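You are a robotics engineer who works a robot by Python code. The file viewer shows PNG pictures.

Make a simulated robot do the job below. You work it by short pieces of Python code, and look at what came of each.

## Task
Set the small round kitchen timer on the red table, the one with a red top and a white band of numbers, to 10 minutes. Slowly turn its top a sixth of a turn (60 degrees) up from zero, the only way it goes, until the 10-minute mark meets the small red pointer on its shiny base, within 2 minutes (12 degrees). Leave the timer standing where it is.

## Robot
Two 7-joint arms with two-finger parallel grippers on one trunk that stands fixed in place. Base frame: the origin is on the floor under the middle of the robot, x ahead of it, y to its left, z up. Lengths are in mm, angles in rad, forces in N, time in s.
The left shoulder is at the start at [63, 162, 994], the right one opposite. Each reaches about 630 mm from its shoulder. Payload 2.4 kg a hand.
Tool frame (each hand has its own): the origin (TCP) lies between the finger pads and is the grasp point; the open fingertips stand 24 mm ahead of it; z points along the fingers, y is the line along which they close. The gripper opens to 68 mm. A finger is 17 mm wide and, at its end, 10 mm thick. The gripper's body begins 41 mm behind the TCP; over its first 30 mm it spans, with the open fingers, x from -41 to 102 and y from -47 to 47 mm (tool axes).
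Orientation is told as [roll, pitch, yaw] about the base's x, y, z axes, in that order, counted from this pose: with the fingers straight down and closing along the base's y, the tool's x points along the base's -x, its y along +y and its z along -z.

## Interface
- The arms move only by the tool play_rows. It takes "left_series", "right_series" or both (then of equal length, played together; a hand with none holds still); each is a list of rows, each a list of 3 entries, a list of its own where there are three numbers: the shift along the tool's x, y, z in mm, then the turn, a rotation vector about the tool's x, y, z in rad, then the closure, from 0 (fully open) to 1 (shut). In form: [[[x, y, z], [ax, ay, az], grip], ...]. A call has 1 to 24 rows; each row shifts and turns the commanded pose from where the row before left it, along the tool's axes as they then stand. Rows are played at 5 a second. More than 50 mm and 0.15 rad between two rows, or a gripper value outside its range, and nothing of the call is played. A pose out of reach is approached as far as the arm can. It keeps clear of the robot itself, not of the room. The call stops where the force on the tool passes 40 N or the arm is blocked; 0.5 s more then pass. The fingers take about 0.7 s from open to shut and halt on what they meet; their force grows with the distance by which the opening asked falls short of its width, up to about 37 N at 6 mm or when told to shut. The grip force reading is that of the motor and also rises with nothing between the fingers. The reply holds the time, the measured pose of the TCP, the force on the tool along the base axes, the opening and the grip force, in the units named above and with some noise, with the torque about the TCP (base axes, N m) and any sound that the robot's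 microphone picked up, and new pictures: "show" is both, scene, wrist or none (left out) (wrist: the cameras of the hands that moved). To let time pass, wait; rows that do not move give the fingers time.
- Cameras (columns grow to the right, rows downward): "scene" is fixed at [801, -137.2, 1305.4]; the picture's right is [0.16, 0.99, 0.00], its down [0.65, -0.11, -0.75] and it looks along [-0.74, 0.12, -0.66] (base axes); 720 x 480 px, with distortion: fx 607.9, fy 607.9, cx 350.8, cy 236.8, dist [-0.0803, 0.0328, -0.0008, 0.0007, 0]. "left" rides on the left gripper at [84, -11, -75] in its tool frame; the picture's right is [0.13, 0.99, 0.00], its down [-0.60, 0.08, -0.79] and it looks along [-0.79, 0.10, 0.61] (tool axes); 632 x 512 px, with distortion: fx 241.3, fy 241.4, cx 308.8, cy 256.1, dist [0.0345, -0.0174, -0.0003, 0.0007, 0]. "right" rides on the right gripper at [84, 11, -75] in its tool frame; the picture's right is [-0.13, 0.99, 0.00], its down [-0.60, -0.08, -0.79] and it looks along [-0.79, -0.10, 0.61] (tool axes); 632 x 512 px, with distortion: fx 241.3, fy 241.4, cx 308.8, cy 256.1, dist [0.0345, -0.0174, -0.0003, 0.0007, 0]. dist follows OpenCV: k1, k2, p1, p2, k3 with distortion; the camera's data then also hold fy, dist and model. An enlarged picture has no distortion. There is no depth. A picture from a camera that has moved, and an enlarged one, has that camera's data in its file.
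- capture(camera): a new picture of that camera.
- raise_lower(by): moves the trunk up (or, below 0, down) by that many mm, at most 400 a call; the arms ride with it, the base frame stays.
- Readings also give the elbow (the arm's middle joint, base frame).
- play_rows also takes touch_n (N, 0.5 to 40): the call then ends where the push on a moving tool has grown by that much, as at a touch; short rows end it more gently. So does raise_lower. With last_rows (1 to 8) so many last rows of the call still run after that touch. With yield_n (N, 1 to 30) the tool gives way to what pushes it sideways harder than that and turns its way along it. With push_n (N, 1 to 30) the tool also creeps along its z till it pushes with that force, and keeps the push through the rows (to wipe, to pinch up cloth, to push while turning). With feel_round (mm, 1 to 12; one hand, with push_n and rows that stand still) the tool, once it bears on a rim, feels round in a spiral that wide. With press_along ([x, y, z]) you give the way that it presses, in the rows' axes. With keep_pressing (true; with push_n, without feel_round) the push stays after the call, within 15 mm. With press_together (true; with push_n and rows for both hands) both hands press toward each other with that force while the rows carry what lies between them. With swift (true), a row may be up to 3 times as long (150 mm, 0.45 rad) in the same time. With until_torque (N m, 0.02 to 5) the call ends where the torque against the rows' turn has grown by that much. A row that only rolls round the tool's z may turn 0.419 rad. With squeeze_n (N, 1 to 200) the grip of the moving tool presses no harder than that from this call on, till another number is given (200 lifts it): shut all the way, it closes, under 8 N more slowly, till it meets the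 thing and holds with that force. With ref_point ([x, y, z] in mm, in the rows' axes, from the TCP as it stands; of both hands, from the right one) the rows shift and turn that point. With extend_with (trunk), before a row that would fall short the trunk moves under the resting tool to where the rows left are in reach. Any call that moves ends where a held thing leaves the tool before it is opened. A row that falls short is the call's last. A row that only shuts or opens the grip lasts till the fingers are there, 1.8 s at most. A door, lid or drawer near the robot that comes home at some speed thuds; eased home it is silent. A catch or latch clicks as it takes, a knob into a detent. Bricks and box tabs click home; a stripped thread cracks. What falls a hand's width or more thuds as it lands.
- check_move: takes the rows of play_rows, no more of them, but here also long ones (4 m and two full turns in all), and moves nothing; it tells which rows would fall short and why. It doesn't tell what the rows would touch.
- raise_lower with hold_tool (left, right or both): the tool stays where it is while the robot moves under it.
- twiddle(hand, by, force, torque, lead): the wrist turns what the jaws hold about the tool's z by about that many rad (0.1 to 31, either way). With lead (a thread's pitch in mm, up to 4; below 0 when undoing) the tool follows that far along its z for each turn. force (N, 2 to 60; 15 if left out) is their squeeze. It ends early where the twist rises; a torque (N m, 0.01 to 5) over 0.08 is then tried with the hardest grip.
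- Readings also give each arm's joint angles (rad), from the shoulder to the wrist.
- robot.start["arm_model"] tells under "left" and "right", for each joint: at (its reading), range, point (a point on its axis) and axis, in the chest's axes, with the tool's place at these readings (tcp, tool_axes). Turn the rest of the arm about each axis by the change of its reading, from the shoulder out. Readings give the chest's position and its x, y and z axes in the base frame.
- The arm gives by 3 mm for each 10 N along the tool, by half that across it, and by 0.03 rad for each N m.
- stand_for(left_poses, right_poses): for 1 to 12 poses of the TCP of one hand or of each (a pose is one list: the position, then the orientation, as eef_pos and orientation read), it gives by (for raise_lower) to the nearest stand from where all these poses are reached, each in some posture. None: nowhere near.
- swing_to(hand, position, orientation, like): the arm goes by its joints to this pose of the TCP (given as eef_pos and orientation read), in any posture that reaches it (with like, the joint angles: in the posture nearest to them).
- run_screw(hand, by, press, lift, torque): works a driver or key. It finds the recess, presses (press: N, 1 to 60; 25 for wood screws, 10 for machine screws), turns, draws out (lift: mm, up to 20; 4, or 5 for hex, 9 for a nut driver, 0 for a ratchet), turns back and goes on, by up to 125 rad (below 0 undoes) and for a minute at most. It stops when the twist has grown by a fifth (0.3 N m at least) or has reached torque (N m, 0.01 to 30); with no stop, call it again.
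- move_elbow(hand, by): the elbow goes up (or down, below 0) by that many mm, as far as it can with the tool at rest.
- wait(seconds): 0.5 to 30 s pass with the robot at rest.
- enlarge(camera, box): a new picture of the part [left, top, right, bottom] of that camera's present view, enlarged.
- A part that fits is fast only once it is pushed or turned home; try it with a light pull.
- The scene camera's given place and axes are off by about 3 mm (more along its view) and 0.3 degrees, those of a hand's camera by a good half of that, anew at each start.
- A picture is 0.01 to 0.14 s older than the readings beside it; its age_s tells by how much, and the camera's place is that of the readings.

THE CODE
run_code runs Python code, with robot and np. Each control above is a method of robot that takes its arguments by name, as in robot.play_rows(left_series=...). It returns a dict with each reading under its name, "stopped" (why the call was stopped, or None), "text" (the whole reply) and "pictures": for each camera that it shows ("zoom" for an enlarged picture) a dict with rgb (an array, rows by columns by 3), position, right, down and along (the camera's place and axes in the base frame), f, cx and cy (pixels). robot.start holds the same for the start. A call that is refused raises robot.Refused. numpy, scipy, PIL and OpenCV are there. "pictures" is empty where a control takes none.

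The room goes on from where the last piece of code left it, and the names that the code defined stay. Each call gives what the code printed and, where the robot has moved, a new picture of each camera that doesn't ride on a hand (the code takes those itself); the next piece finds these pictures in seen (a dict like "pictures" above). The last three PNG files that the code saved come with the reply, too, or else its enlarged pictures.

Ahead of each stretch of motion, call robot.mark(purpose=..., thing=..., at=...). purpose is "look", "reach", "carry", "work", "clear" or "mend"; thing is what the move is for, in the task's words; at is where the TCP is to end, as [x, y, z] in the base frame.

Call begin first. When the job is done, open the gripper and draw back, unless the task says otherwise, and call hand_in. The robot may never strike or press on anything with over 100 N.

Request:
begin()

```text
The code runs in /workdir/runs/start0.
t: 0.0
left_eef_pos: [336.7, 132.5, 960.6]
left_orientation: [0.003, 0.0, 0.0]
left_ft_force: [-0.1, 0.3, -0.1]
left_torque: [-0.02, -0.01, 0.0]
left_gripper_width: 67.9
left_grasp_force: 0.0
left_joint angles: [1.862, 0.773, -1.133, 1.958, 1.859, -2.011, 1.269]
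left_elbow: [252.4, 309.7, 1025.0]
right_eef_pos: [370.6, -242.9, 931.5]
right_orientation: [0.0, 0.001, -0.001]
right_ft_force: [0.0, 0.0, -0.5]
right_torque: [-0.01, -0.02, -0.04]
right_gripper_width: 67.9
right_grasp_force: 0.0
right_joint angles: [1.721, 1.056, -1.094, 1.794, 1.658, -2.012, 0.754]
right_elbow: [205.3, -360.5, 1003.8]
trunk travel left (down, up): [-210.0, 639.0]
chest position: [48.4, -0.7, 997.4]
chest axes: [[0.9833, -0.0001, -0.1819], [0.0002, 1.0, 0.0006], [0.1819, -0.0006, 0.9833]]
at 0 s; pictures: scene
```

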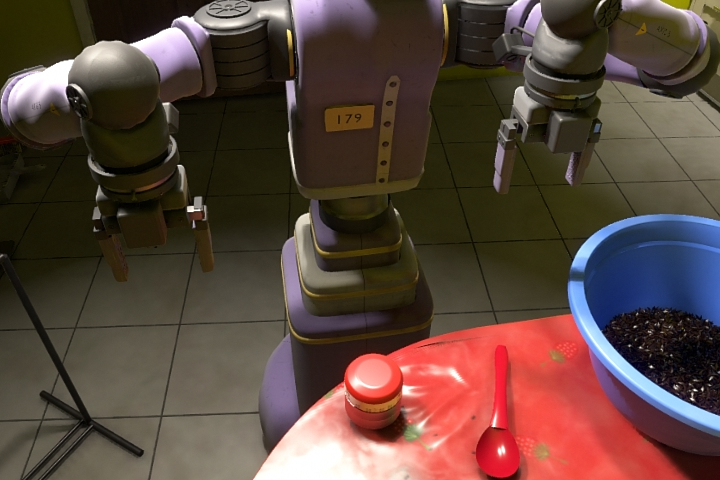

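```python
import numpy as np, cv2
from PIL import Image
def save(p,name): Image.fromarray(np.asarray(p['rgb']).astype(np.uint8)).save(name)
z=robot.enlarge(camera='scene',box=[314,342,434,442])['pictures']['zoom']; save(z,'z.png')
print({k:v for k,v in z.items() if k!='rgb'}, z['rgb'].shape)
r=robot.capture(camera='right')['pictures']['right']; save(r,'r.png')
l=robot.capture(camera='left')['pictures']['left']; save(l,'l.png')
print({k:v for k,v in r.items() if k!='rgb'})
print({k:v for k,v in l.items() if k!='rgb'})
print(robot.start['arm_model'])
print(robot.start.keys())
```

```text
{'position': array([ 801. , -137.2, 1305.4]), 'right': array([0.1617, 0.9868, 0.    ]), 'down': array([ 0.6492, -0.1064, -0.7532]), 'along': array([-0.7433,  0.1218, -0.6578]), 'f': 2876.1, 'cx': 249.1, 'cy': -499.4, 'age_s': 0.076} (482, 720, 3)
{'position': array([ 286.3, -231.3, 1006. ]), 'right': array([ 1.299e-01,  9.915e-01, -7.000e-04]), 'down': array([ 0.6046, -0.0787,  0.7926]), 'along': array([ 0.7859, -0.1035, -0.6097]), 'f': 241.3, 'cx': 308.8, 'cy': 256.1, 'fy': 241.4, 'dist': array([ 0.0345, -0.0174, -0.0003,  0.0007,  0.    ]), 'model': 'radial', 'age_s': 0.088}
{'position': array([ 253.6,  120.1, 1035. ]), 'right': array([-0.1276,  0.9918,  0.0022]), 'down': array([0.6055, 0.0761, 0.7921]), 'along': array([ 0.7855,  0.1024, -0.6103]), 'f': 241.3, 'cx': 308.8, 'cy': 256.1, 'fy': 241.4, 'dist': array([ 0.0345, -0.0174, -0.0003,  0.0007,  0.    ]), 'model': 'radial', 'age_s': 0.097}
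{'left': {'at': [1.86192, 0.77248, -1.1322, 1.95826, 1.8593, -2.01027, 1.26816], 'range': [[-1.15192, 2.96706], [-0.40143, 2.56563], [-2.56563, 2.56563], [0.03491, 2.51327], [-2.86234, 2.86234], [-2.00713, 2.00713], [-3.00197, 3.00197]], 'point': [[14.5, 101.7, -0.4], [14.5, 162.8, -0.5], [63.7, 212.9, 14.5], [191.0, 312.8, 65.0], [225.4, 262.3, 109.0], [253.3, 132.6, 179.4], [263.6, 132.6, 125.3]], 'axis': [[-0.0001, -1.0, 0.0006], [-0.2924, 0.0006, 0.9563], [-0.6849, -0.698, -0.2089], [0.5481, -0.3046, -0.779], [-0.1857, 0.8638, -0.4684], [-0.9378, -0.2981, -0.1779], [-0.1864, 0.0001, 0.9825]], 'slides': [False, False, False, False, False, False, False], 'tcp': [284.3, 132.6, 16.3], 'tool_axes': [[-0.9825, -0.0001, -0.1864], [-0.0001, 1.0, -0.0001], [0.1864, -0.0001, -0.9825]]}, 'right': {'at': [1.72055, 1.05558, -1.09467, 1.79402, 1.65824, -2.01167, 0.75398], 'range': [[-1.15192, 2.96706], [-0.40143, 2.56563], [-2.56563, 2.56563], [0.03491, 2.51327], [-2.86234, 2.86234], [-2.00713, 2.00713], [-3.00197, 3.00197]], 'point': [[14.5, -100.5, -0.3], [14.5, -161.6, -0.3], [49.4, -224.1, 5.2], [149.1, -358.3, 33.1], [205.7, -334.2, 76.6], [291.0, -241.1, 157.8], [301.3, -241.2, 103.7]], 'axis': [[-0.0001, -1.0, 0.0006], [0.1546, -0.0006, -0.988], [0.4867, -0.8702, 0.0767], [-0.5314, -0.2253, 0.8166], [0.5684, 0.6199, 0.5409], [0.6721, -0.7291, 0.1293], [0.1866, -0.0022, -0.9824]], 'slides': [False, False, False, False, False, False, False], 'tcp': [322.0, -241.5, -5.3], 'tool_axes': [[-0.9824, 0.0001, -0.1866], [0.0006, 1.0, -0.0022], [0.1866, -0.0022, -0.9824]]}}
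dict_keys(['stopped', 'text', 't', 'left_eef_pos', 'left_orientation', 'left_ft_force', 'left_torque', 'left_gripper_width', 'left_grasp_force', 'left_joint angles', 'left_elbow', 'right_eef_pos', 'right_orientation', 'right_ft_force', 'right_torque', 'right_gripper_width', 'right_grasp_force', 'right_joint angles', 'right_elbow', 'trunk travel left (down, up)', 'chest position', 'chest axes', 'pictures', 'arm_model'])
at 0 s; pictures: z.png, r.png, l.png
```

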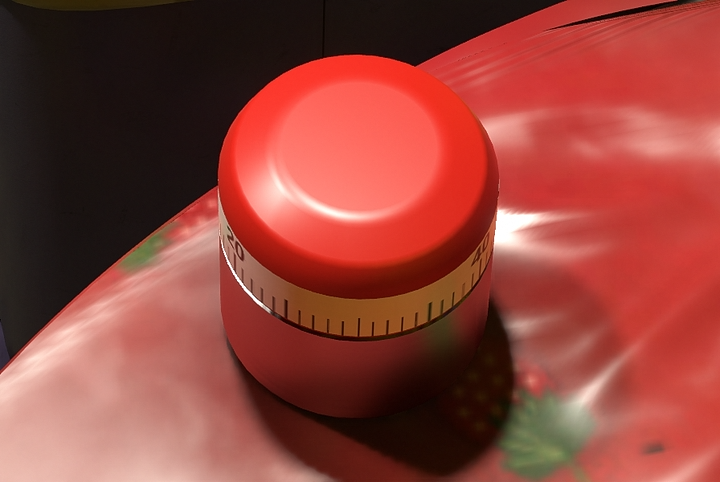

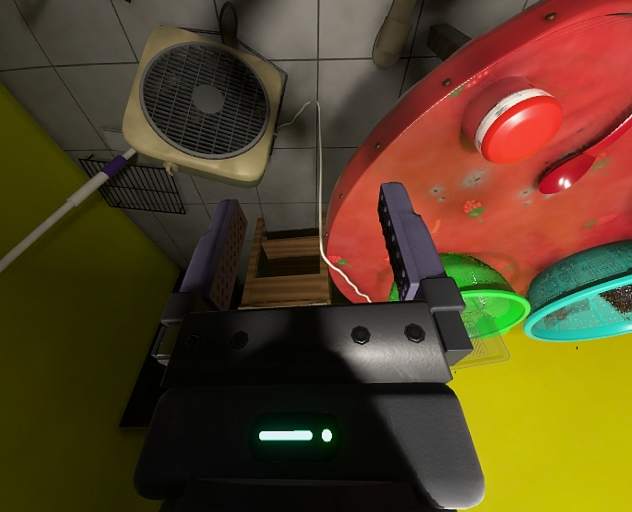

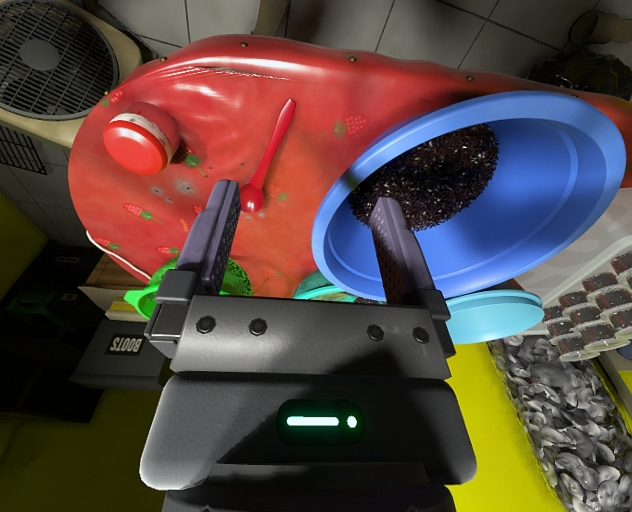

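```python
zr=robot.enlarge(camera='right',box=[452,64,576,176])['pictures']['zoom']; save(zr,'zr.png')
zl=robot.enlarge(camera='left',box=[92,90,200,186])['pictures']['zoom']; save(zl,'zl.png')
for q in (zr,zl): print({k:v for k,v in q.items() if k!='rgb'}, q['rgb'].shape)
```

```text
{'position': array([ 286.3, -231.3, 1006. ]), 'right': array([ 1.299e-01,  9.915e-01, -7.000e-04]), 'down': array([ 0.6046, -0.0787,  0.7926]), 'along': array([ 0.7859, -0.1035, -0.6097]), 'f': 1100.7, 'cx': -608.9, 'cy': 869.1, 'age_s': 0.088} (511, 632, 3)
{'position': array([ 253.6,  120.1, 1035. ]), 'right': array([-0.1276,  0.9918,  0.0022]), 'down': array([0.6055, 0.0761, 0.7921]), 'along': array([ 0.7855,  0.1024, -0.6103]), 'f': 1302.9, 'cx': 1182.7, 'cy': 882.9, 'age_s': 0.097} (511, 632, 3)
at 0 s; pictures: zr.png, zl.png
```

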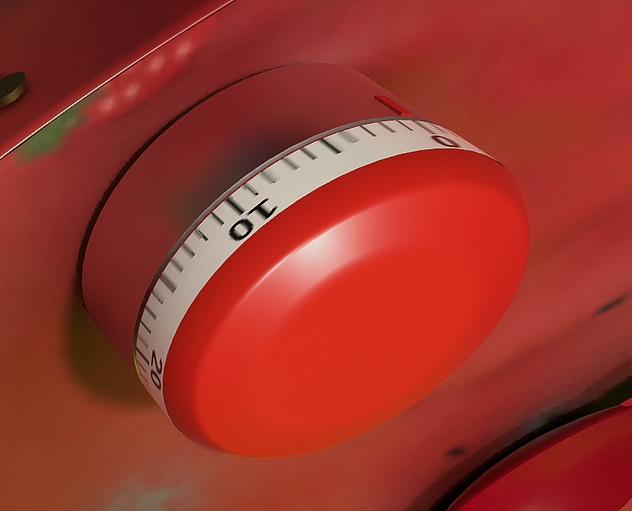

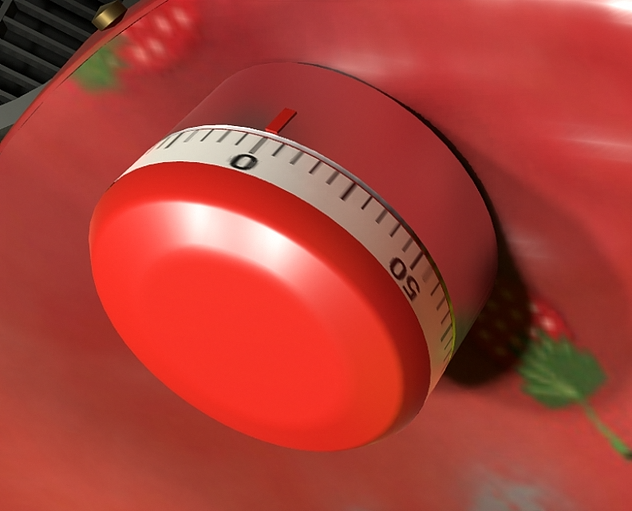

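```python
from scipy.optimize import least_squares
def proj(c,P):
    d=np.atleast_2d(P)-c['position']
    x=d@c['right']/(d@c['along']); y=d@c['down']/(d@c['along'])
    return np.stack([c['f']*x+c['cx'],c['f']*y+c['cy']],1)
def ray(c,u,v):
    d=c['along']+c['right']*(u-c['cx'])/c['f']+c['down']*(v-c['cy'])/c['f']; return d/np.linalg.norm(d)
def atz(c,u,v,zz):
    d=ray(c,u,v); return c['position']+d*(zz-c['position'][2])/d[2]
up={'z':[(222,212),(240,244),(270,273),(310,292),(360,299),(410,291),(450,272),(480,243)],
    'zr':[(163,380),(171,330),(195,283),(240,228),(290,188),(350,158),(410,146),(460,148),(490,158)],
    'zl':[(130,173),(160,163),(200,162),(250,174),(300,198),(350,238),(390,284),(418,334),(430,378)]}
lo={'z':[(222,245),(240,281),(270,311),(310,331),(360,338),(410,330),(450,311),(480,278)],
    'zr':[(138,345),(152,293),(185,243),(235,193),(290,153),(350,126),(400,119)],
    'zl':[(180,131),(215,127),(260,133),(310,154),(360,187),(405,232),(437,282),(452,330)]}
bot={'z':[(232,352),(260,387),(300,409),(350,418),(400,410)],
     'zr':[(82,260),(100,205),(140,153),(200,103),(260,73),(300,64)],
     'zl':[(300,63),(350,78),(400,105),(450,150),(485,200)]}
C={'z':z,'zr':zr,'zl':zl}
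def res(p):
    out=[]
    for S,zz,R in((up,p[2],p[5]),(lo,p[3],p[5]),(bot,p[4],p[6])):
        for k,pts in S.items():
            for u,v in pts:
                P=atz(C[k],u,v,zz); out.append(np.hypot(P[0]-p[0],P[1]-p[1])-R)
    return out
s=least_squares(res,[420,-50,790,780,750,30,30]); print(s.x.round(1),np.round(s.fun,1))
p=s.x
for k,u,v,n in(('zl',264,135,'0'),('zr',417,121,'0'),('zr',228,197,'10'),('zl',423,257,'50'),('zl',273,132,'ptr'),('zr',404,114,'ptr'),('z',359,337,'30')):
    P=atz(C[k],u,v,p[3]); print(n,k,P.round(1),np.degrees(np.arctan2(P[1]-p[1],P[0]-p[0]))%360)
# top flat
top={'z':[(272,150),(358,80),(444,150),(358,219)],'zr':[(283,335),(330,260),(450,232),(470,280),(400,365),(320,385)],'zl':[(155,280),(200,242),(290,275),(345,360),(290,408),(200,360)]}
def res2(q):
    return [np.hypot(*(atz(C[k],u,v,q[0])[:2]-p[:2]))-q[1] for k in top for u,v in top[k]]
s2=least_squares(res2,[810,18]); print(s2.x,np.round(s2.fun,1))
for k in C:
    im=C[k]['rgb'].astype(np.uint8).copy()
    a=np.linspace(0,2*np.pi,120)
    for zz,R in((p[2],p[5]),(p[3],p[5]),(p[4],p[6]),(s2.x[0],s2.x[1]),(p[2]+8,p[5])):
        for u,v in proj(C[k],np.stack([p[0]+R*np.cos(a),p[1]+R*np.sin(a),zz+0*a],1)): cv2.circle(im,(int(round(u)),int(round(v))),1,(0,255,255),-1)
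    Image.fromarray(im).save('o_'+k+'.png')
```

```text
[425.  -51.2 772.6 759.2 727.5  33.1  33.8] [-0.7  0.   0.9  1.2  1.2  0.8  0.5 -0.1 -3.7 -2.  -0.4  1.3  2.   1.7
  0.5 -0.1 -0.1  1.2  1.5  1.6  1.4  0.8 -0.9 -2.6 -3.7 -3.8 -0.9  0.3
  1.4  2.1  2.1  1.8  1.6  0.4 -3.6 -2.8 -2.3 -1.6 -0.5  0.1  0.1  2.
  2.2  2.4  1.7  0.8 -0.7 -2.1 -3.1 -0.3  1.2  1.6  1.5  0.9 -2.9 -1.4
 -1.1 -0.8 -0.6 -0.7  1.6  1.2  0.9 -0.1 -1.1]
0 zl [390.1 -45.5 759.2] 170.8024061290373
0 zr [392.8 -43.6 759.2] 166.66305599506182
10 zr [402.6 -73.8 759.2] 225.2302366693559
50 zl [411.8 -22.3 759.2] 114.5887014387659
ptr zl [389.3 -43.5 759.2] 167.90180031090023
ptr zr [391.2 -46.8 759.2] 172.5672826054016
30 z [459.5 -57.1 759.2] 350.2473787181013
[821.07419905  40.91845479] [ -4.1 -27.2  -6.    7.   10.1  16.5   7.7  -3.4 -12.9  -4.5   0.8  12.2
  16.    8.6  -8.8 -11.9]
at 0 s; pictures: o_z.png, o_zr.png, o_zl.png
```

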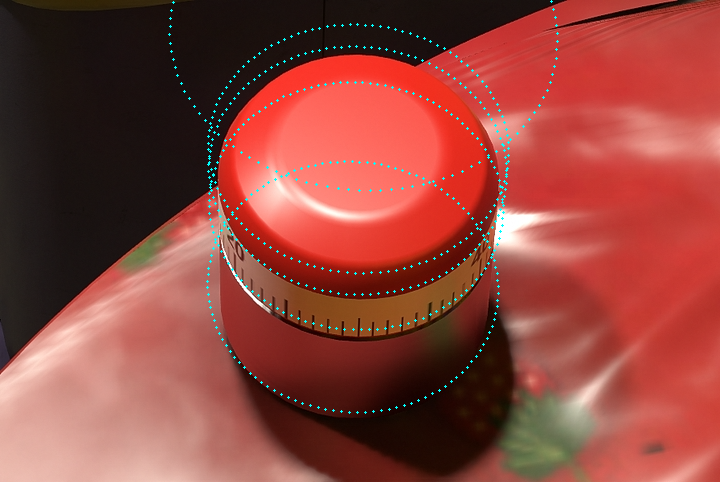

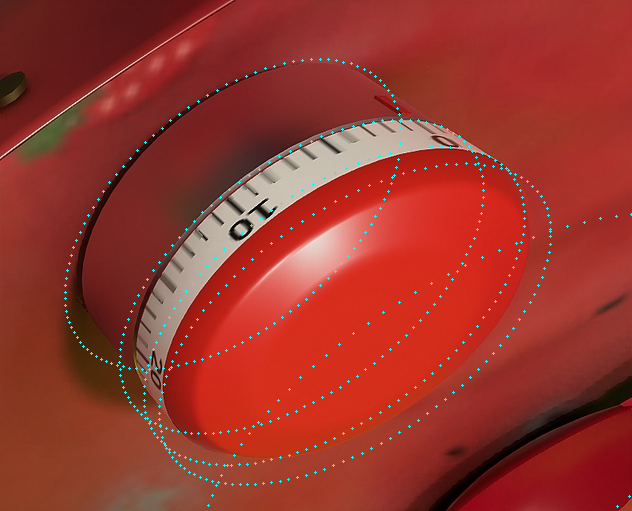

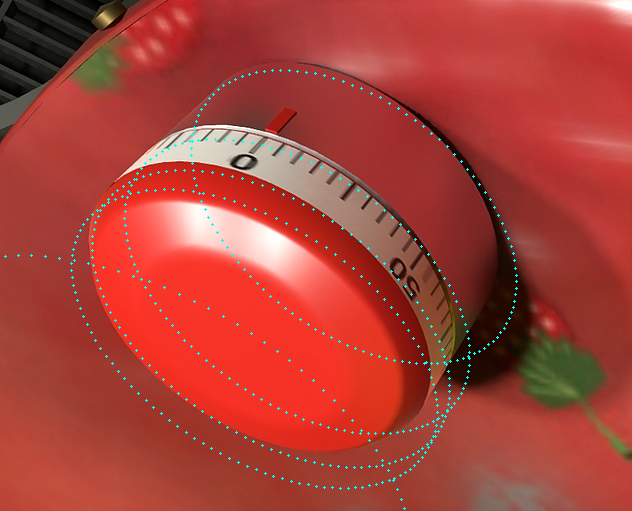

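```python
ks=['z','zr','zl']; sig={'z':4.5,'zr':2.2,'zl':2.2}
def cam(k,p):
    c=dict(C[k]); i=ks.index(k); c['position']=c['position']+p[10+3*i:13+3*i]; return c
def rings(p): return ((up,p[2],p[5]),(lo,p[3],p[6]),(bot,p[4],p[7]),(top,p[8],p[9]))
def res(p):
    out=[]
    for j,(S,zz,R) in enumerate(rings(p)):
        for k,pts in S.items():
            c=cam(k,p)
            for u,v in pts:
                P=atz(c,u,v,zz); out.append((np.hypot(P[0]-p[0],P[1]-p[1])-R)/(0.3 if j<3 else (0.6 if k=='z' else 2)))
    for i,k in enumerate(ks): out+=list(p[10+3*i:13+3*i]/sig[k])
    return out
s=least_squares(res,[425,-51,772,759,727,30,30,30,785,17]+[0]*9); p=s.x; print(p.round(1),np.round(s.fun,1))
print(np.sqrt(np.diag(np.linalg.inv(s.jac.T@s.jac))).round(1))
for k,u,v,n in(('zl',264,135,'0'),('zr',417,121,'0'),('zr',228,197,'10'),('zl',423,257,'50'),('zl',273,132,'ptr'),('zr',404,114,'ptr'),('z',359,337,'30')):
    P=atz(cam(k,p),u,v,p[3]); print(n,k,P.round(1),np.degrees(np.arctan2(P[1]-p[1],P[0]-p[0]))%360)
for k in C:
    im=C[k]['rgb'].astype(np.uint8).copy()
    a=np.linspace(0,2*np.pi,120)
    for _,zz,R in rings(p):
        for u,v in proj(cam(k,p),np.stack([p[0]+R*np.cos(a),p[1]+R*np.sin(a),zz+0*a],1)): cv2.circle(im,(int(round(u)),int(round(v))),1,(0,255,255),-1)
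    Image.fromarray(im).save('o_'+k+'.png')
```

```text
[423.4 -49.4 770.9 759.2 725.4  30.5  31.4  30.8 781.6  18.2  -9.2   3.4
  -6.9  -1.5  -1.9   5.1   3.7   1.1  -3.4] [ 0.7 -0.2 -0.  -0.6 -1.5 -1.8 -0.8  0.4 -0.   0.2  1.5  4.2  5.   3.5
  0.1  0.1  2.1 -1.2 -1.  -0.4 -0.2 -0.5 -3.2 -4.4 -3.1  1.2 -1.7 -0.5
  1.2  2.2  1.8  1.5  2.   0.6 -1.  -2.1 -3.7 -4.3 -2.5 -1.1 -1.5 -0.5
  0.8  2.6  2.4  2.1  0.9  0.2  0.6  0.2  1.2  0.2 -0.9 -2.1  1.8  2.4
 -0.1 -1.6 -1.6 -1.4 -0.5 -0.9  0.2  0.7  2.2  0.9  1.4  0.7 -1.3 -2.3
  0.7  0.9  0.7 -0.4 -3.1 -0.9  1.1  1.6  0.2 -1.5 -2.8 -2.   0.8 -1.5
 -0.7 -0.9  2.3  1.7  0.5 -1.6]
[1.6 1.5 2.3 2.4 2.6 0.2 0.3 0.4 2.3 0.3 3.1 1.6 2.8 1.5 1.8 1.7 1.6 1.9
 1.7]
0 zl [392.1 -42.4 759.2] 167.29345045802913
0 zr [393.5 -41.7 759.2] 165.48962844100006
10 zr [403.4 -72.5 759.2] 229.20958872805235
50 zl [413.5 -19.5 759.2] 108.16674932296755
ptr zl [391.3 -40.4 759.2] 164.2754287639397
ptr zr [391.8 -45.  759.2] 171.9671741740249
30 z [454.6 -54.7 759.2] 350.34366778524037
at 0 s; pictures: o_z.png, o_zr.png, o_zl.png
```

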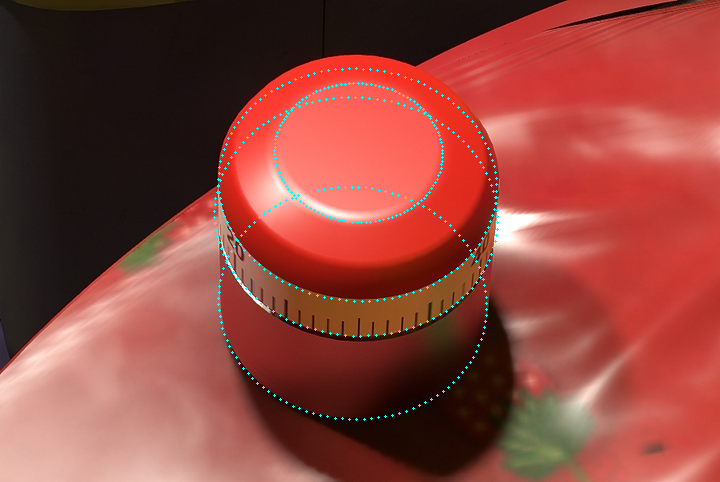

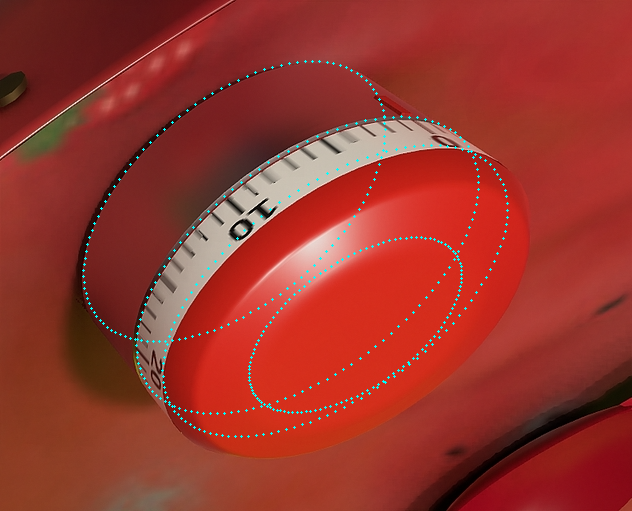

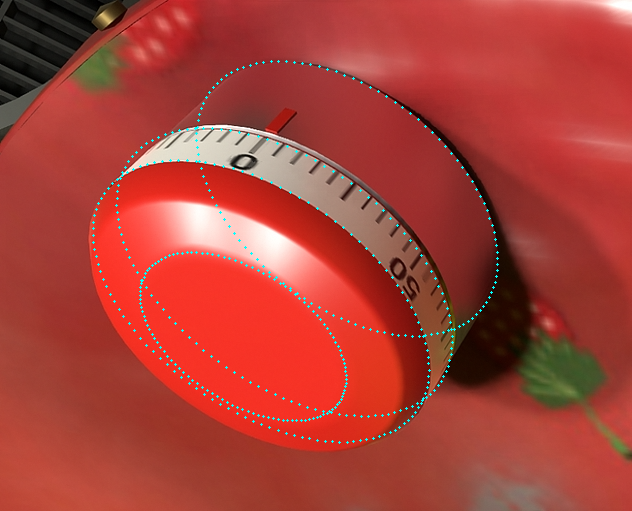

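```python
for k in ks:
    im=C[k]['rgb'].astype(np.uint8)
    big=cv2.resize(im,None,fx=2,fy=2,interpolation=cv2.INTER_CUBIC)
    for S,col in((up,(0,255,0)),(lo,(0,0,255)),(bot,(255,255,0))):
        for u,v in S[k]: cv2.circle(big,(2*u,2*v),3,col,-1)
    Image.fromarray(big).save('b_'+k+'.png')
```

```text
at 0 s; pictures: b_z.png, b_zr.png, b_zl.png
```

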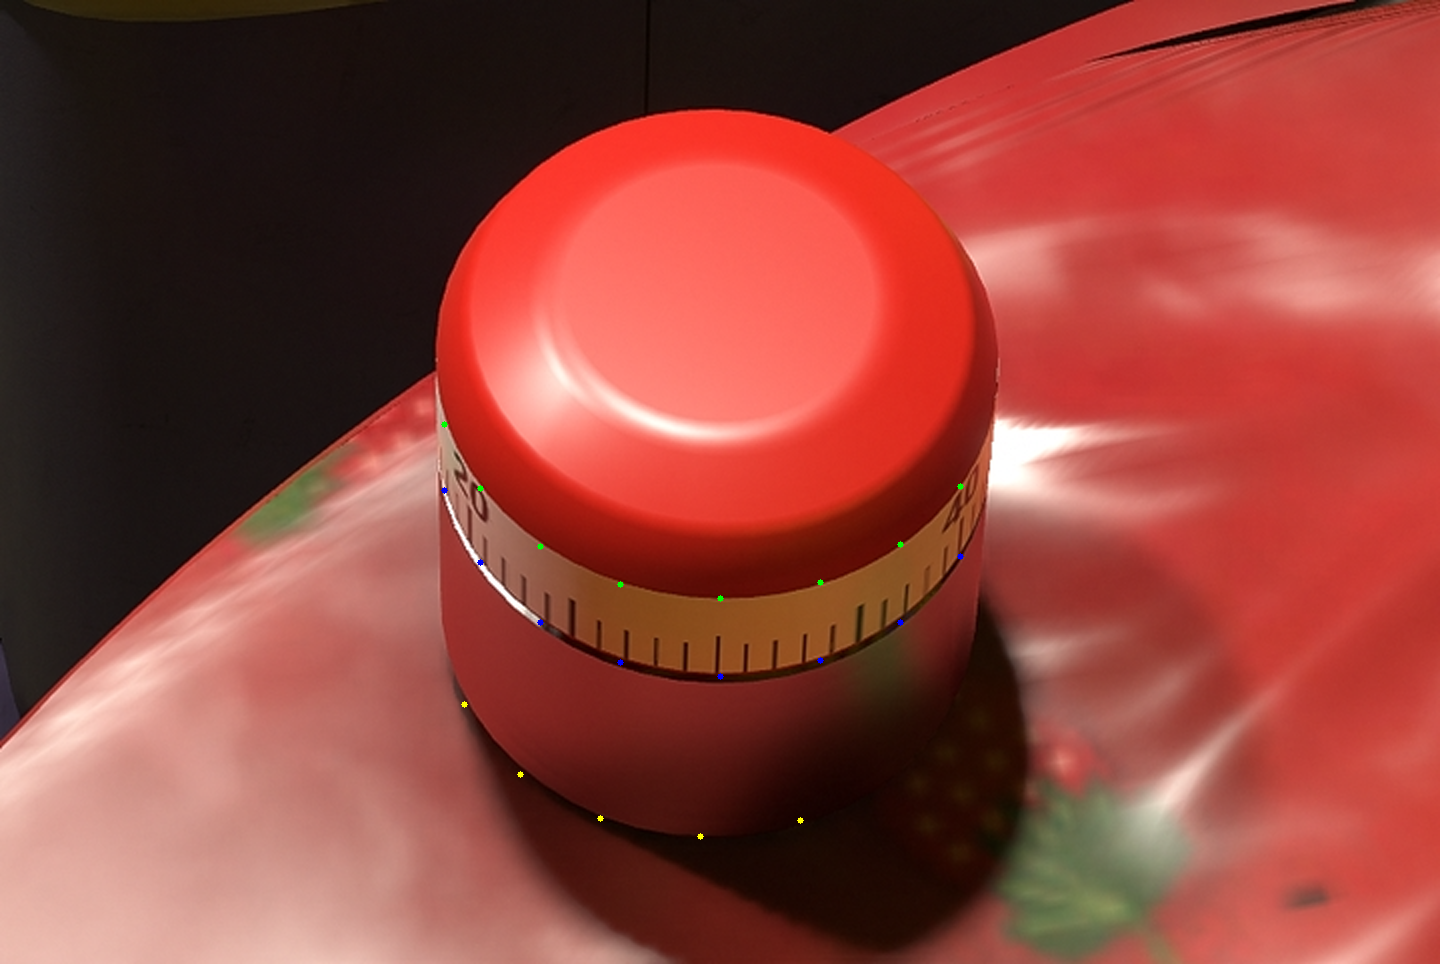

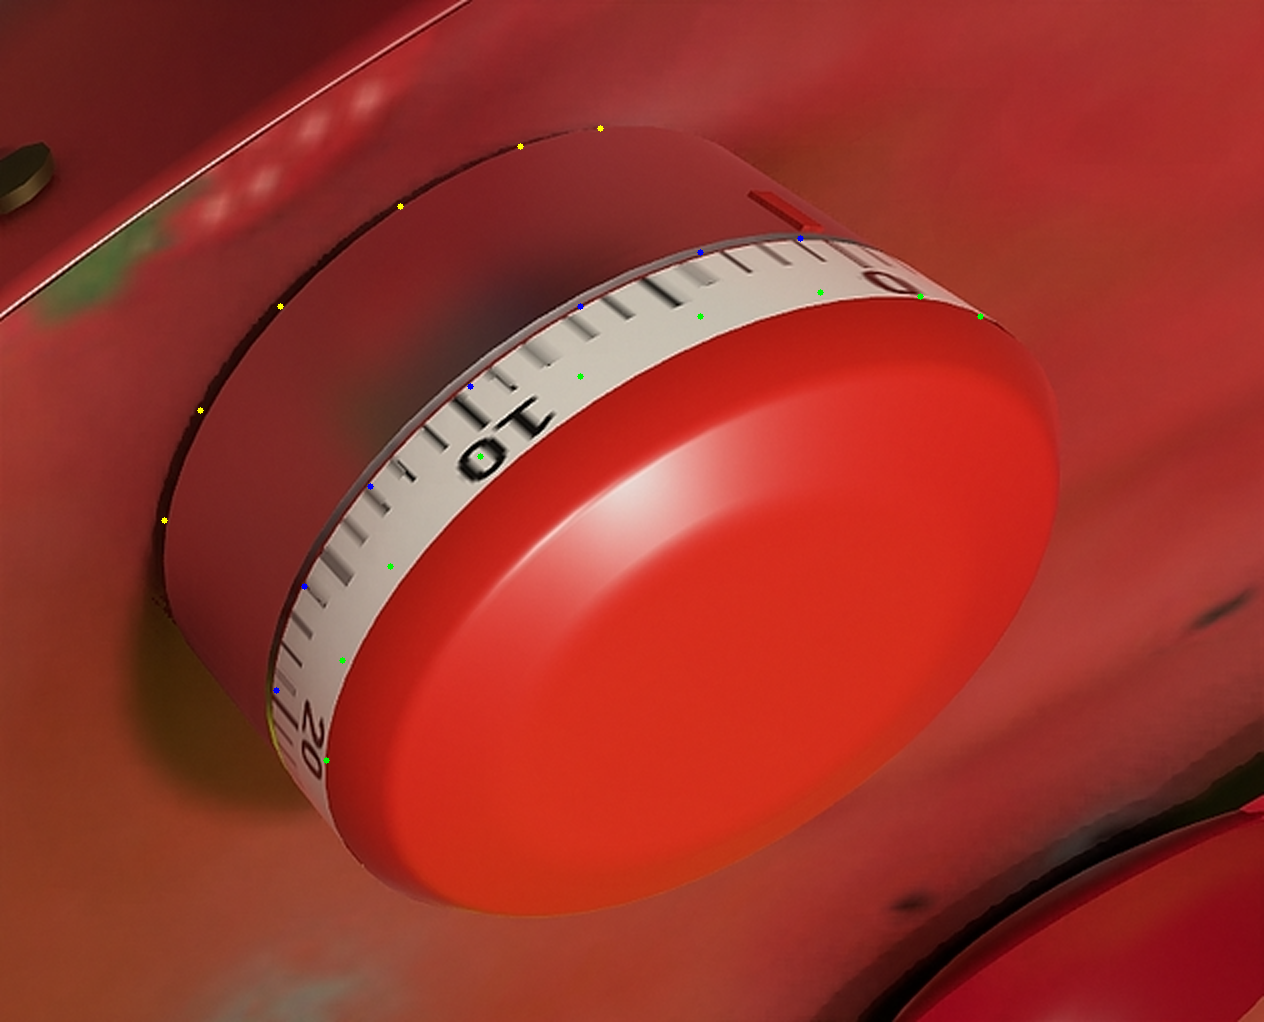

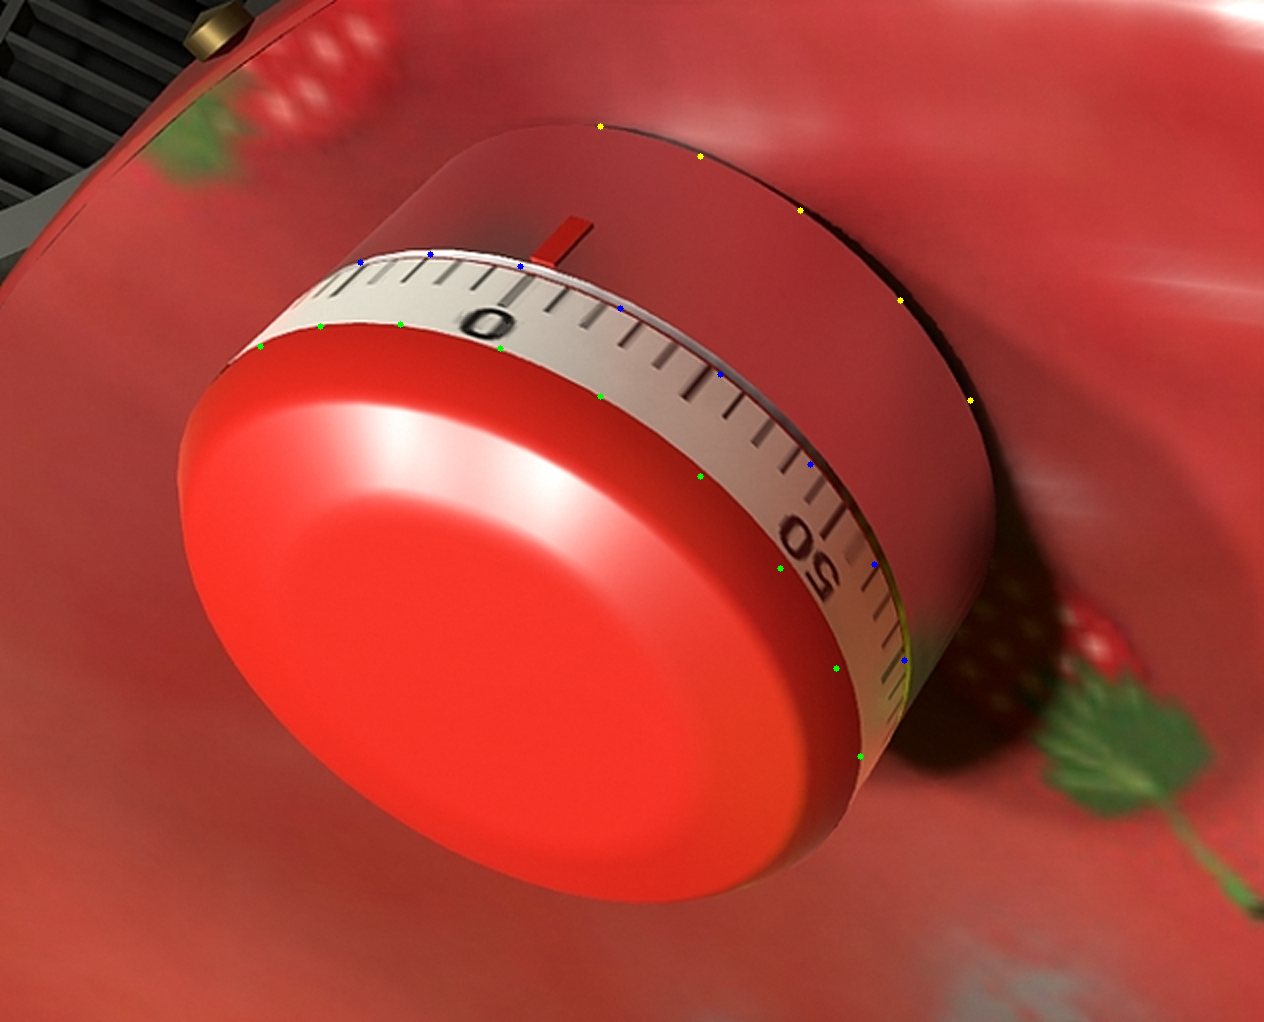

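```python
def band_edge(c,guess,ctr):
    # from a point on the band go toward the top's middle till the colour turns red
    im=cv2.GaussianBlur(c['rgb'].astype(np.float32),(0,0),0.7); ratio=im[...,1]/(im[...,0]+1)
    from scipy.ndimage import map_coordinates
    out=[]
    for g in guess:
        g=np.array(g,float); d=g-np.array(ctr); d/=np.linalg.norm(d)
        t=np.arange(-18,12,0.25); P=g+t[:,None]*d
        v=map_coordinates(ratio,[P[:,1],P[:,0]],order=1)
        i=np.argmax(v>0.45)
        if i>0: out.append(tuple(P[i]))
    return out
ctr={'z':(358,180),'zr':(350,300),'zl':(260,300)}
up2={k:band_edge(C[k],up[k],ctr[k]) for k in ks}
ticks={'z':{30:(717,673),25:(573,637),35:(859,641),20:(470,540),40:(960,552)},
 'zr':{10:(462,397),5:(648,279),15:(325,553),20:(277,702),0:(829,241)},
 'zl':{0:(527,275),55:(711,370),50:(842,503),5:(362,264)}}
def rings(p): return ((up2,p[2],p[5]),({},p[3],p[5]),(bot,p[4],p[7]),({'z':top['z']},p[8],p[9]))
def res(p):
    out=[]
    for j,(S,zz,R) in enumerate(rings(p)):
        for k,pts in S.items():
            c=cam(k,p)
            for u,v in pts:
                P=atz(c,u,v,zz); out.append((np.hypot(P[0]-p[0],P[1]-p[1])-R)/(0.15 if j<1 else 0.6))
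    for k in ks:
        for m,uv in ticks[k].items():
            a=np.radians(p[6]+6*m)
            out+=list((proj(cam(k,p),[p[0]+p[5]*np.cos(a),p[1]+p[5]*np.sin(a),p[3]])[0]-(np.array(uv)/2-.25))/1.0)
    for i,k in enumerate(ks): out+=list(p[10+3*i:13+3*i]/sig[k])
    return out
s=least_squares(res,[425,-51,772,759,727,30,168,30,785,17]+[0]*9); p=s.x; print(p.round(1),np.round(s.fun,1))
print(np.sqrt(np.diag(np.linalg.inv(s.jac.T@s.jac))).round(1))
for k in C:
    im=C[k]['rgb'].astype(np.uint8).copy()
    a=np.linspace(0,2*np.pi,120)
    for _,zz,R in rings(p):
        for u,v in proj(cam(k,p),np.stack([p[0]+R*np.cos(a),p[1]+R*np.sin(a),zz+0*a],1)): cv2.circle(im,(int(round(u)),int(round(v))),1,(0,255,255),-1)
    Image.fromarray(im).save('o_'+k+'.png')
```

```text
[ 4.232e+02 -5.160e+01  7.722e+02  7.585e+02  7.251e+02  3.120e+01
  1.692e+02  3.130e+01  7.830e+02  1.870e+01 -4.500e+00 -1.000e-01
  2.000e-01  2.000e-01 -1.200e+00 -1.300e+00  9.000e-01  1.300e+00
  1.300e+00] [ 0.   0.   0.2  0.4 -0.1 -0.9 -0.7 -0.7  1.1  1.   0.8  0.2  0.7 -0.2
 -0.4 -0.7 -0.6 -0.7 -0.5 -0.5 -0.4 -0.6 -0.3  0.2  0.4  0.   0.4  0.9
  0.3 -0.4 -1.1  0.3  1.3  0.5 -0.2 -0.5 -0.8 -0.2 -0.6 -0.3 -0.2  0.4
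  0.9 -0.3 -0.2 -0.4 -1.3 -1.2 -0.8 -1.7 -0.7 -0.3 -0.   0.7 -0.5  0.3
 -2.8  0.6 -1.6  0.1 -0.7  0.3 -1.  -2.   0.5  0.1  0.7  0.9 -1.4 -0.9
  1.   2.1 -0.1  1.8 -1.  -0.   0.1  0.1 -0.6 -0.6  0.4  0.6  0.6]
[1.6 1.5 2.2 2.3 2.8 0.2 0.1 0.8 2.3 0.3 3.1 1.6 2.5 1.5 1.8 1.6 1.5 1.9
 1.6]
at 0 s; pictures: o_z.png, o_zr.png, o_zl.png
```

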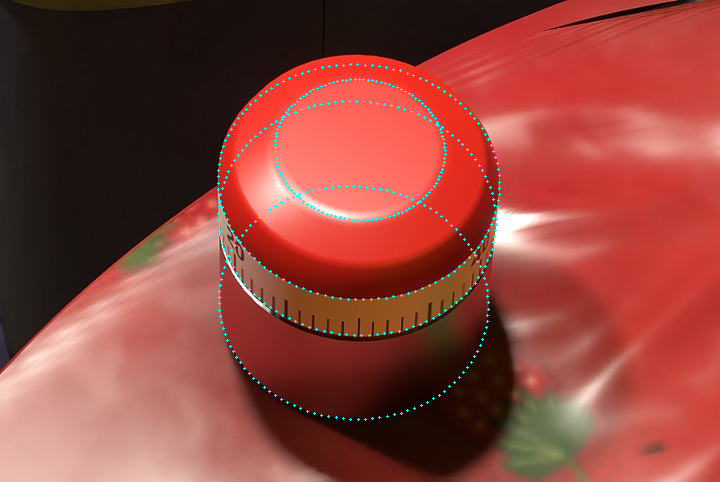

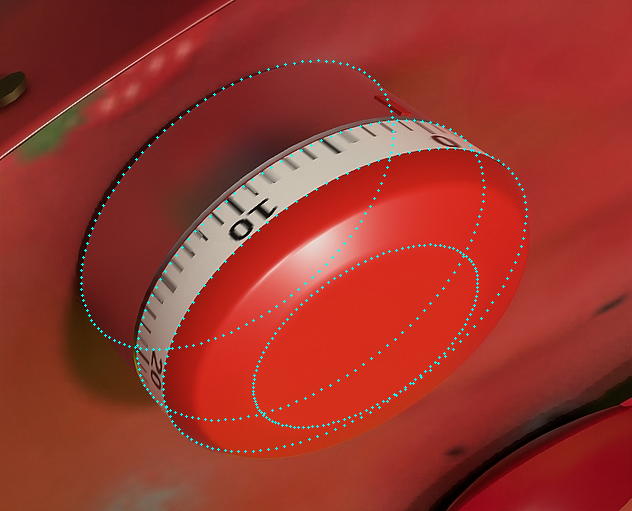

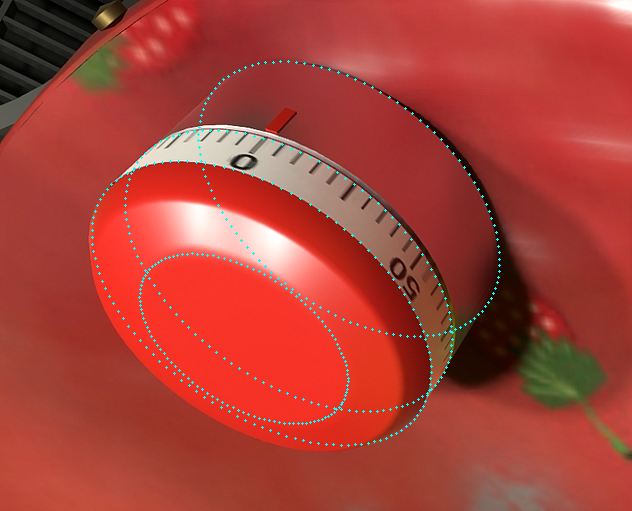

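```python
from scipy.spatial.transform import Rotation as Ro
np.set_printoptions(suppress=True)
p0=p.copy()
R0=np.diag([-1.,1,-1])
def Rof(o): return Ro.from_euler('xyz',o).as_matrix()@R0
def rows_from(P,R,poses):
    rows=[]; P=np.array(P,float)
    for Q,S,g in poses:
        rows.append([(R.T@(Q-P)).tolist(),Ro.from_matrix(R.T@S).as_rotvec().tolist(),float(g)]); P=np.array(Q,float); R=S
    return rows
st=robot.start
A=np.array(st['right_eef_pos']); RA=Rof(st['right_orientation'])
B=np.array([423.2,-51.6,822.]); M=np.array([418,-70,905.]); yaw0=np.radians(30)
N=13; poses=[]
for i in range(1,N+1):
    t=i/N; u=t*t*(3-2*t)
    poses.append(((1-u)**2*A+2*u*(1-u)*M+u*u*B,Rof([0,0,yaw0*u]),0))
G=np.array([423.2,-51.6,785.])
chk=robot.check_move(right_series=rows_from(A,RA,poses+[(G,Rof([0,0,yaw0]),0),(G,Rof([0,0,0]),0),(G,Rof([0,0,-yaw0-.1]),0),(G+[0,0,80],Rof([0,0,-yaw0-.1]),0)]))
print(chk['text'])
```

```text
every row is in reach
at 0 s; pictures: scene
```

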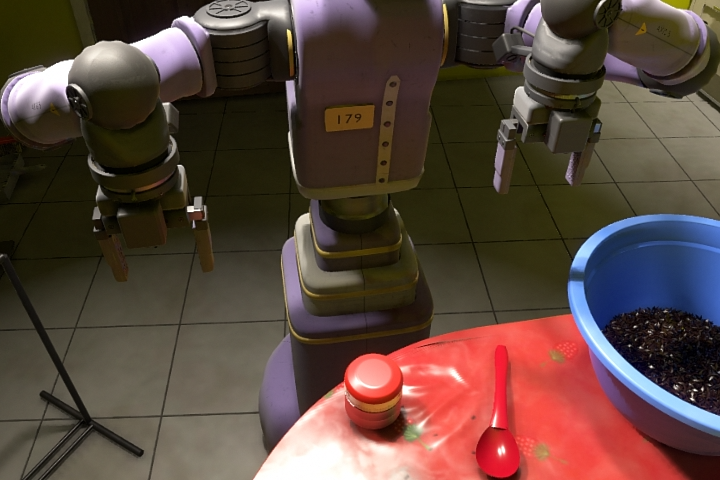

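```python
robot.mark(purpose='reach',thing='kitchen timer',at=G.tolist())
o=robot.play_rows(right_series=rows_from(A,RA,poses),show='wrist'); print(o['text'])
cmdP,cmdR=B.copy(),Rof([0,0,yaw0])
r1=o['pictures']['right']; save(r1,'r.png')
print(proj(r1,[p0[0],p0[1],772]))
```

```text
t: 3.6
left_eef_pos: [337.5, 132.2, 958.9]
left_orientation: [0.001, 0.0, 0.0]
left_ft_force: [0.0, 0.1, 1.4]
left_torque: [-0.03, -0.01, 0.01]
left_gripper_width: 67.9
left_grasp_force: 0.1
left_joint angles: [1.864, 0.773, -1.131, 1.96, 1.862, -2.012, 1.269]
left_elbow: [252.4, 309.7, 1025.0]
right_eef_pos: [422.5, -50.1, 822.9]
right_orientation: [-0.001, 0.003, 0.524]
right_ft_force: [0.2, 0.6, 0.6]
right_torque: [-0.02, -0.01, 0.02]
right_gripper_width: 67.9
right_grasp_force: 0.2
right_joint angles: [1.703, 0.422, -1.513, 1.522, 1.524, -1.604, 0.572]
right_elbow: [292.1, -238.6, 984.8]
right joints allow a turn about the tool's z of: [2.443, -3.491]
trunk travel left (down, up): [-210.0, 639.0]
chest position: [50.1, 1.2, 997.1]
chest axes: [[0.9832, -0.0001, -0.1828], [0.0, 1.0, -0.0006], [0.1828, 0.0006, 0.9832]]
[[307.47155809 176.61230093]]
at 4 s; pictures: scene, r.png
```

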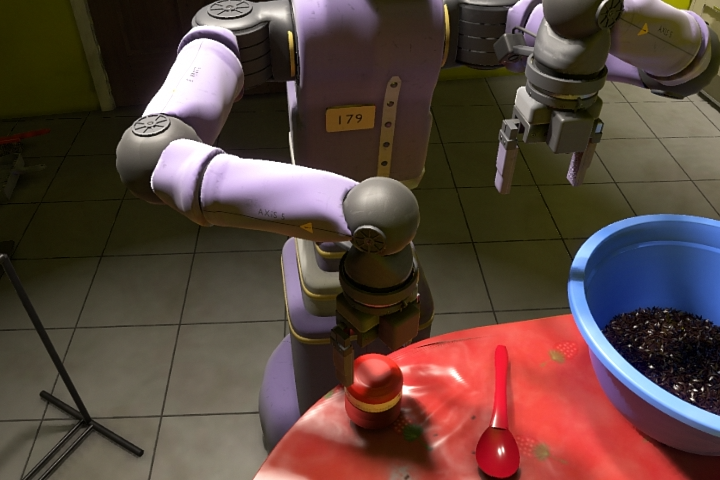

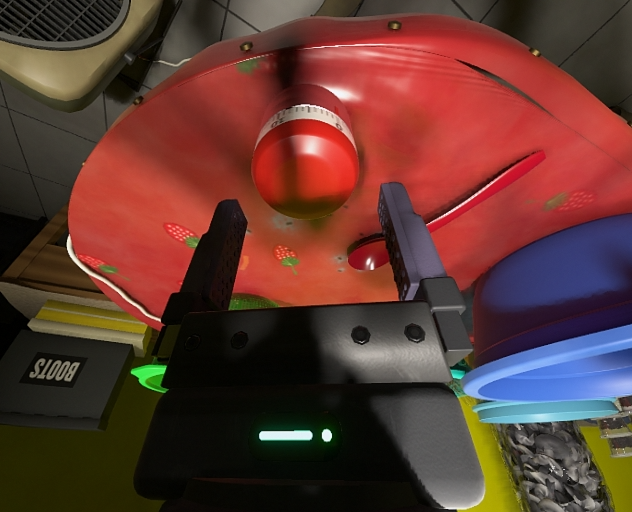

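```python
def zoom(camn,box,name,s=2):
    q=robot.enlarge(camera=camn,box=box); c=q['pictures']['zoom']
    Image.fromarray(cv2.resize(c['rgb'].astype(np.uint8),None,fx=s,fy=s,interpolation=cv2.INTER_CUBIC)).save(name); return c
zr2=zoom('right',[205,70,415,240],'a.png')
z2=zoom('scene',[290,320,460,440],'b.png')
zl2=zoom('left',[60,80,220,210],'c.png')
print({k:v for k,v in zr2.items() if k!='rgb'})
Pm=np.array(o['right_eef_pos']); Rm=Rof(o['right_orientation'])
for c in (zr2,z2,zl2):
    print([ (2*proj(c,Pm+Rm@np.array([x,y,24.]))[0]).round().tolist() for y in(-34,34) for x in (8.5,-8.5)])
```

```text
{'position': array([344.5, -83.8, 897.5]), 'right': array([-0.3869,  0.9221,  0.0002]), 'down': array([0.5632, 0.2361, 0.7918]), 'along': array([ 0.7301,  0.3065, -0.6107]), 'f': 730.6, 'cx': 312.7, 'cy': 557.0, 'age_s': 0.076}
[[226.0, 776.0], [287.0, 918.0], [1042.0, 691.0], [1024.0, 849.0]]
[[472.0, 407.0], [557.0, 493.0], [865.0, 143.0], [952.0, 221.0]]
[[298.0, 674.0], [418.0, 772.0], [652.0, 487.0], [766.0, 602.0]]
at 4 s; pictures: a.png, b.png, c.png
```

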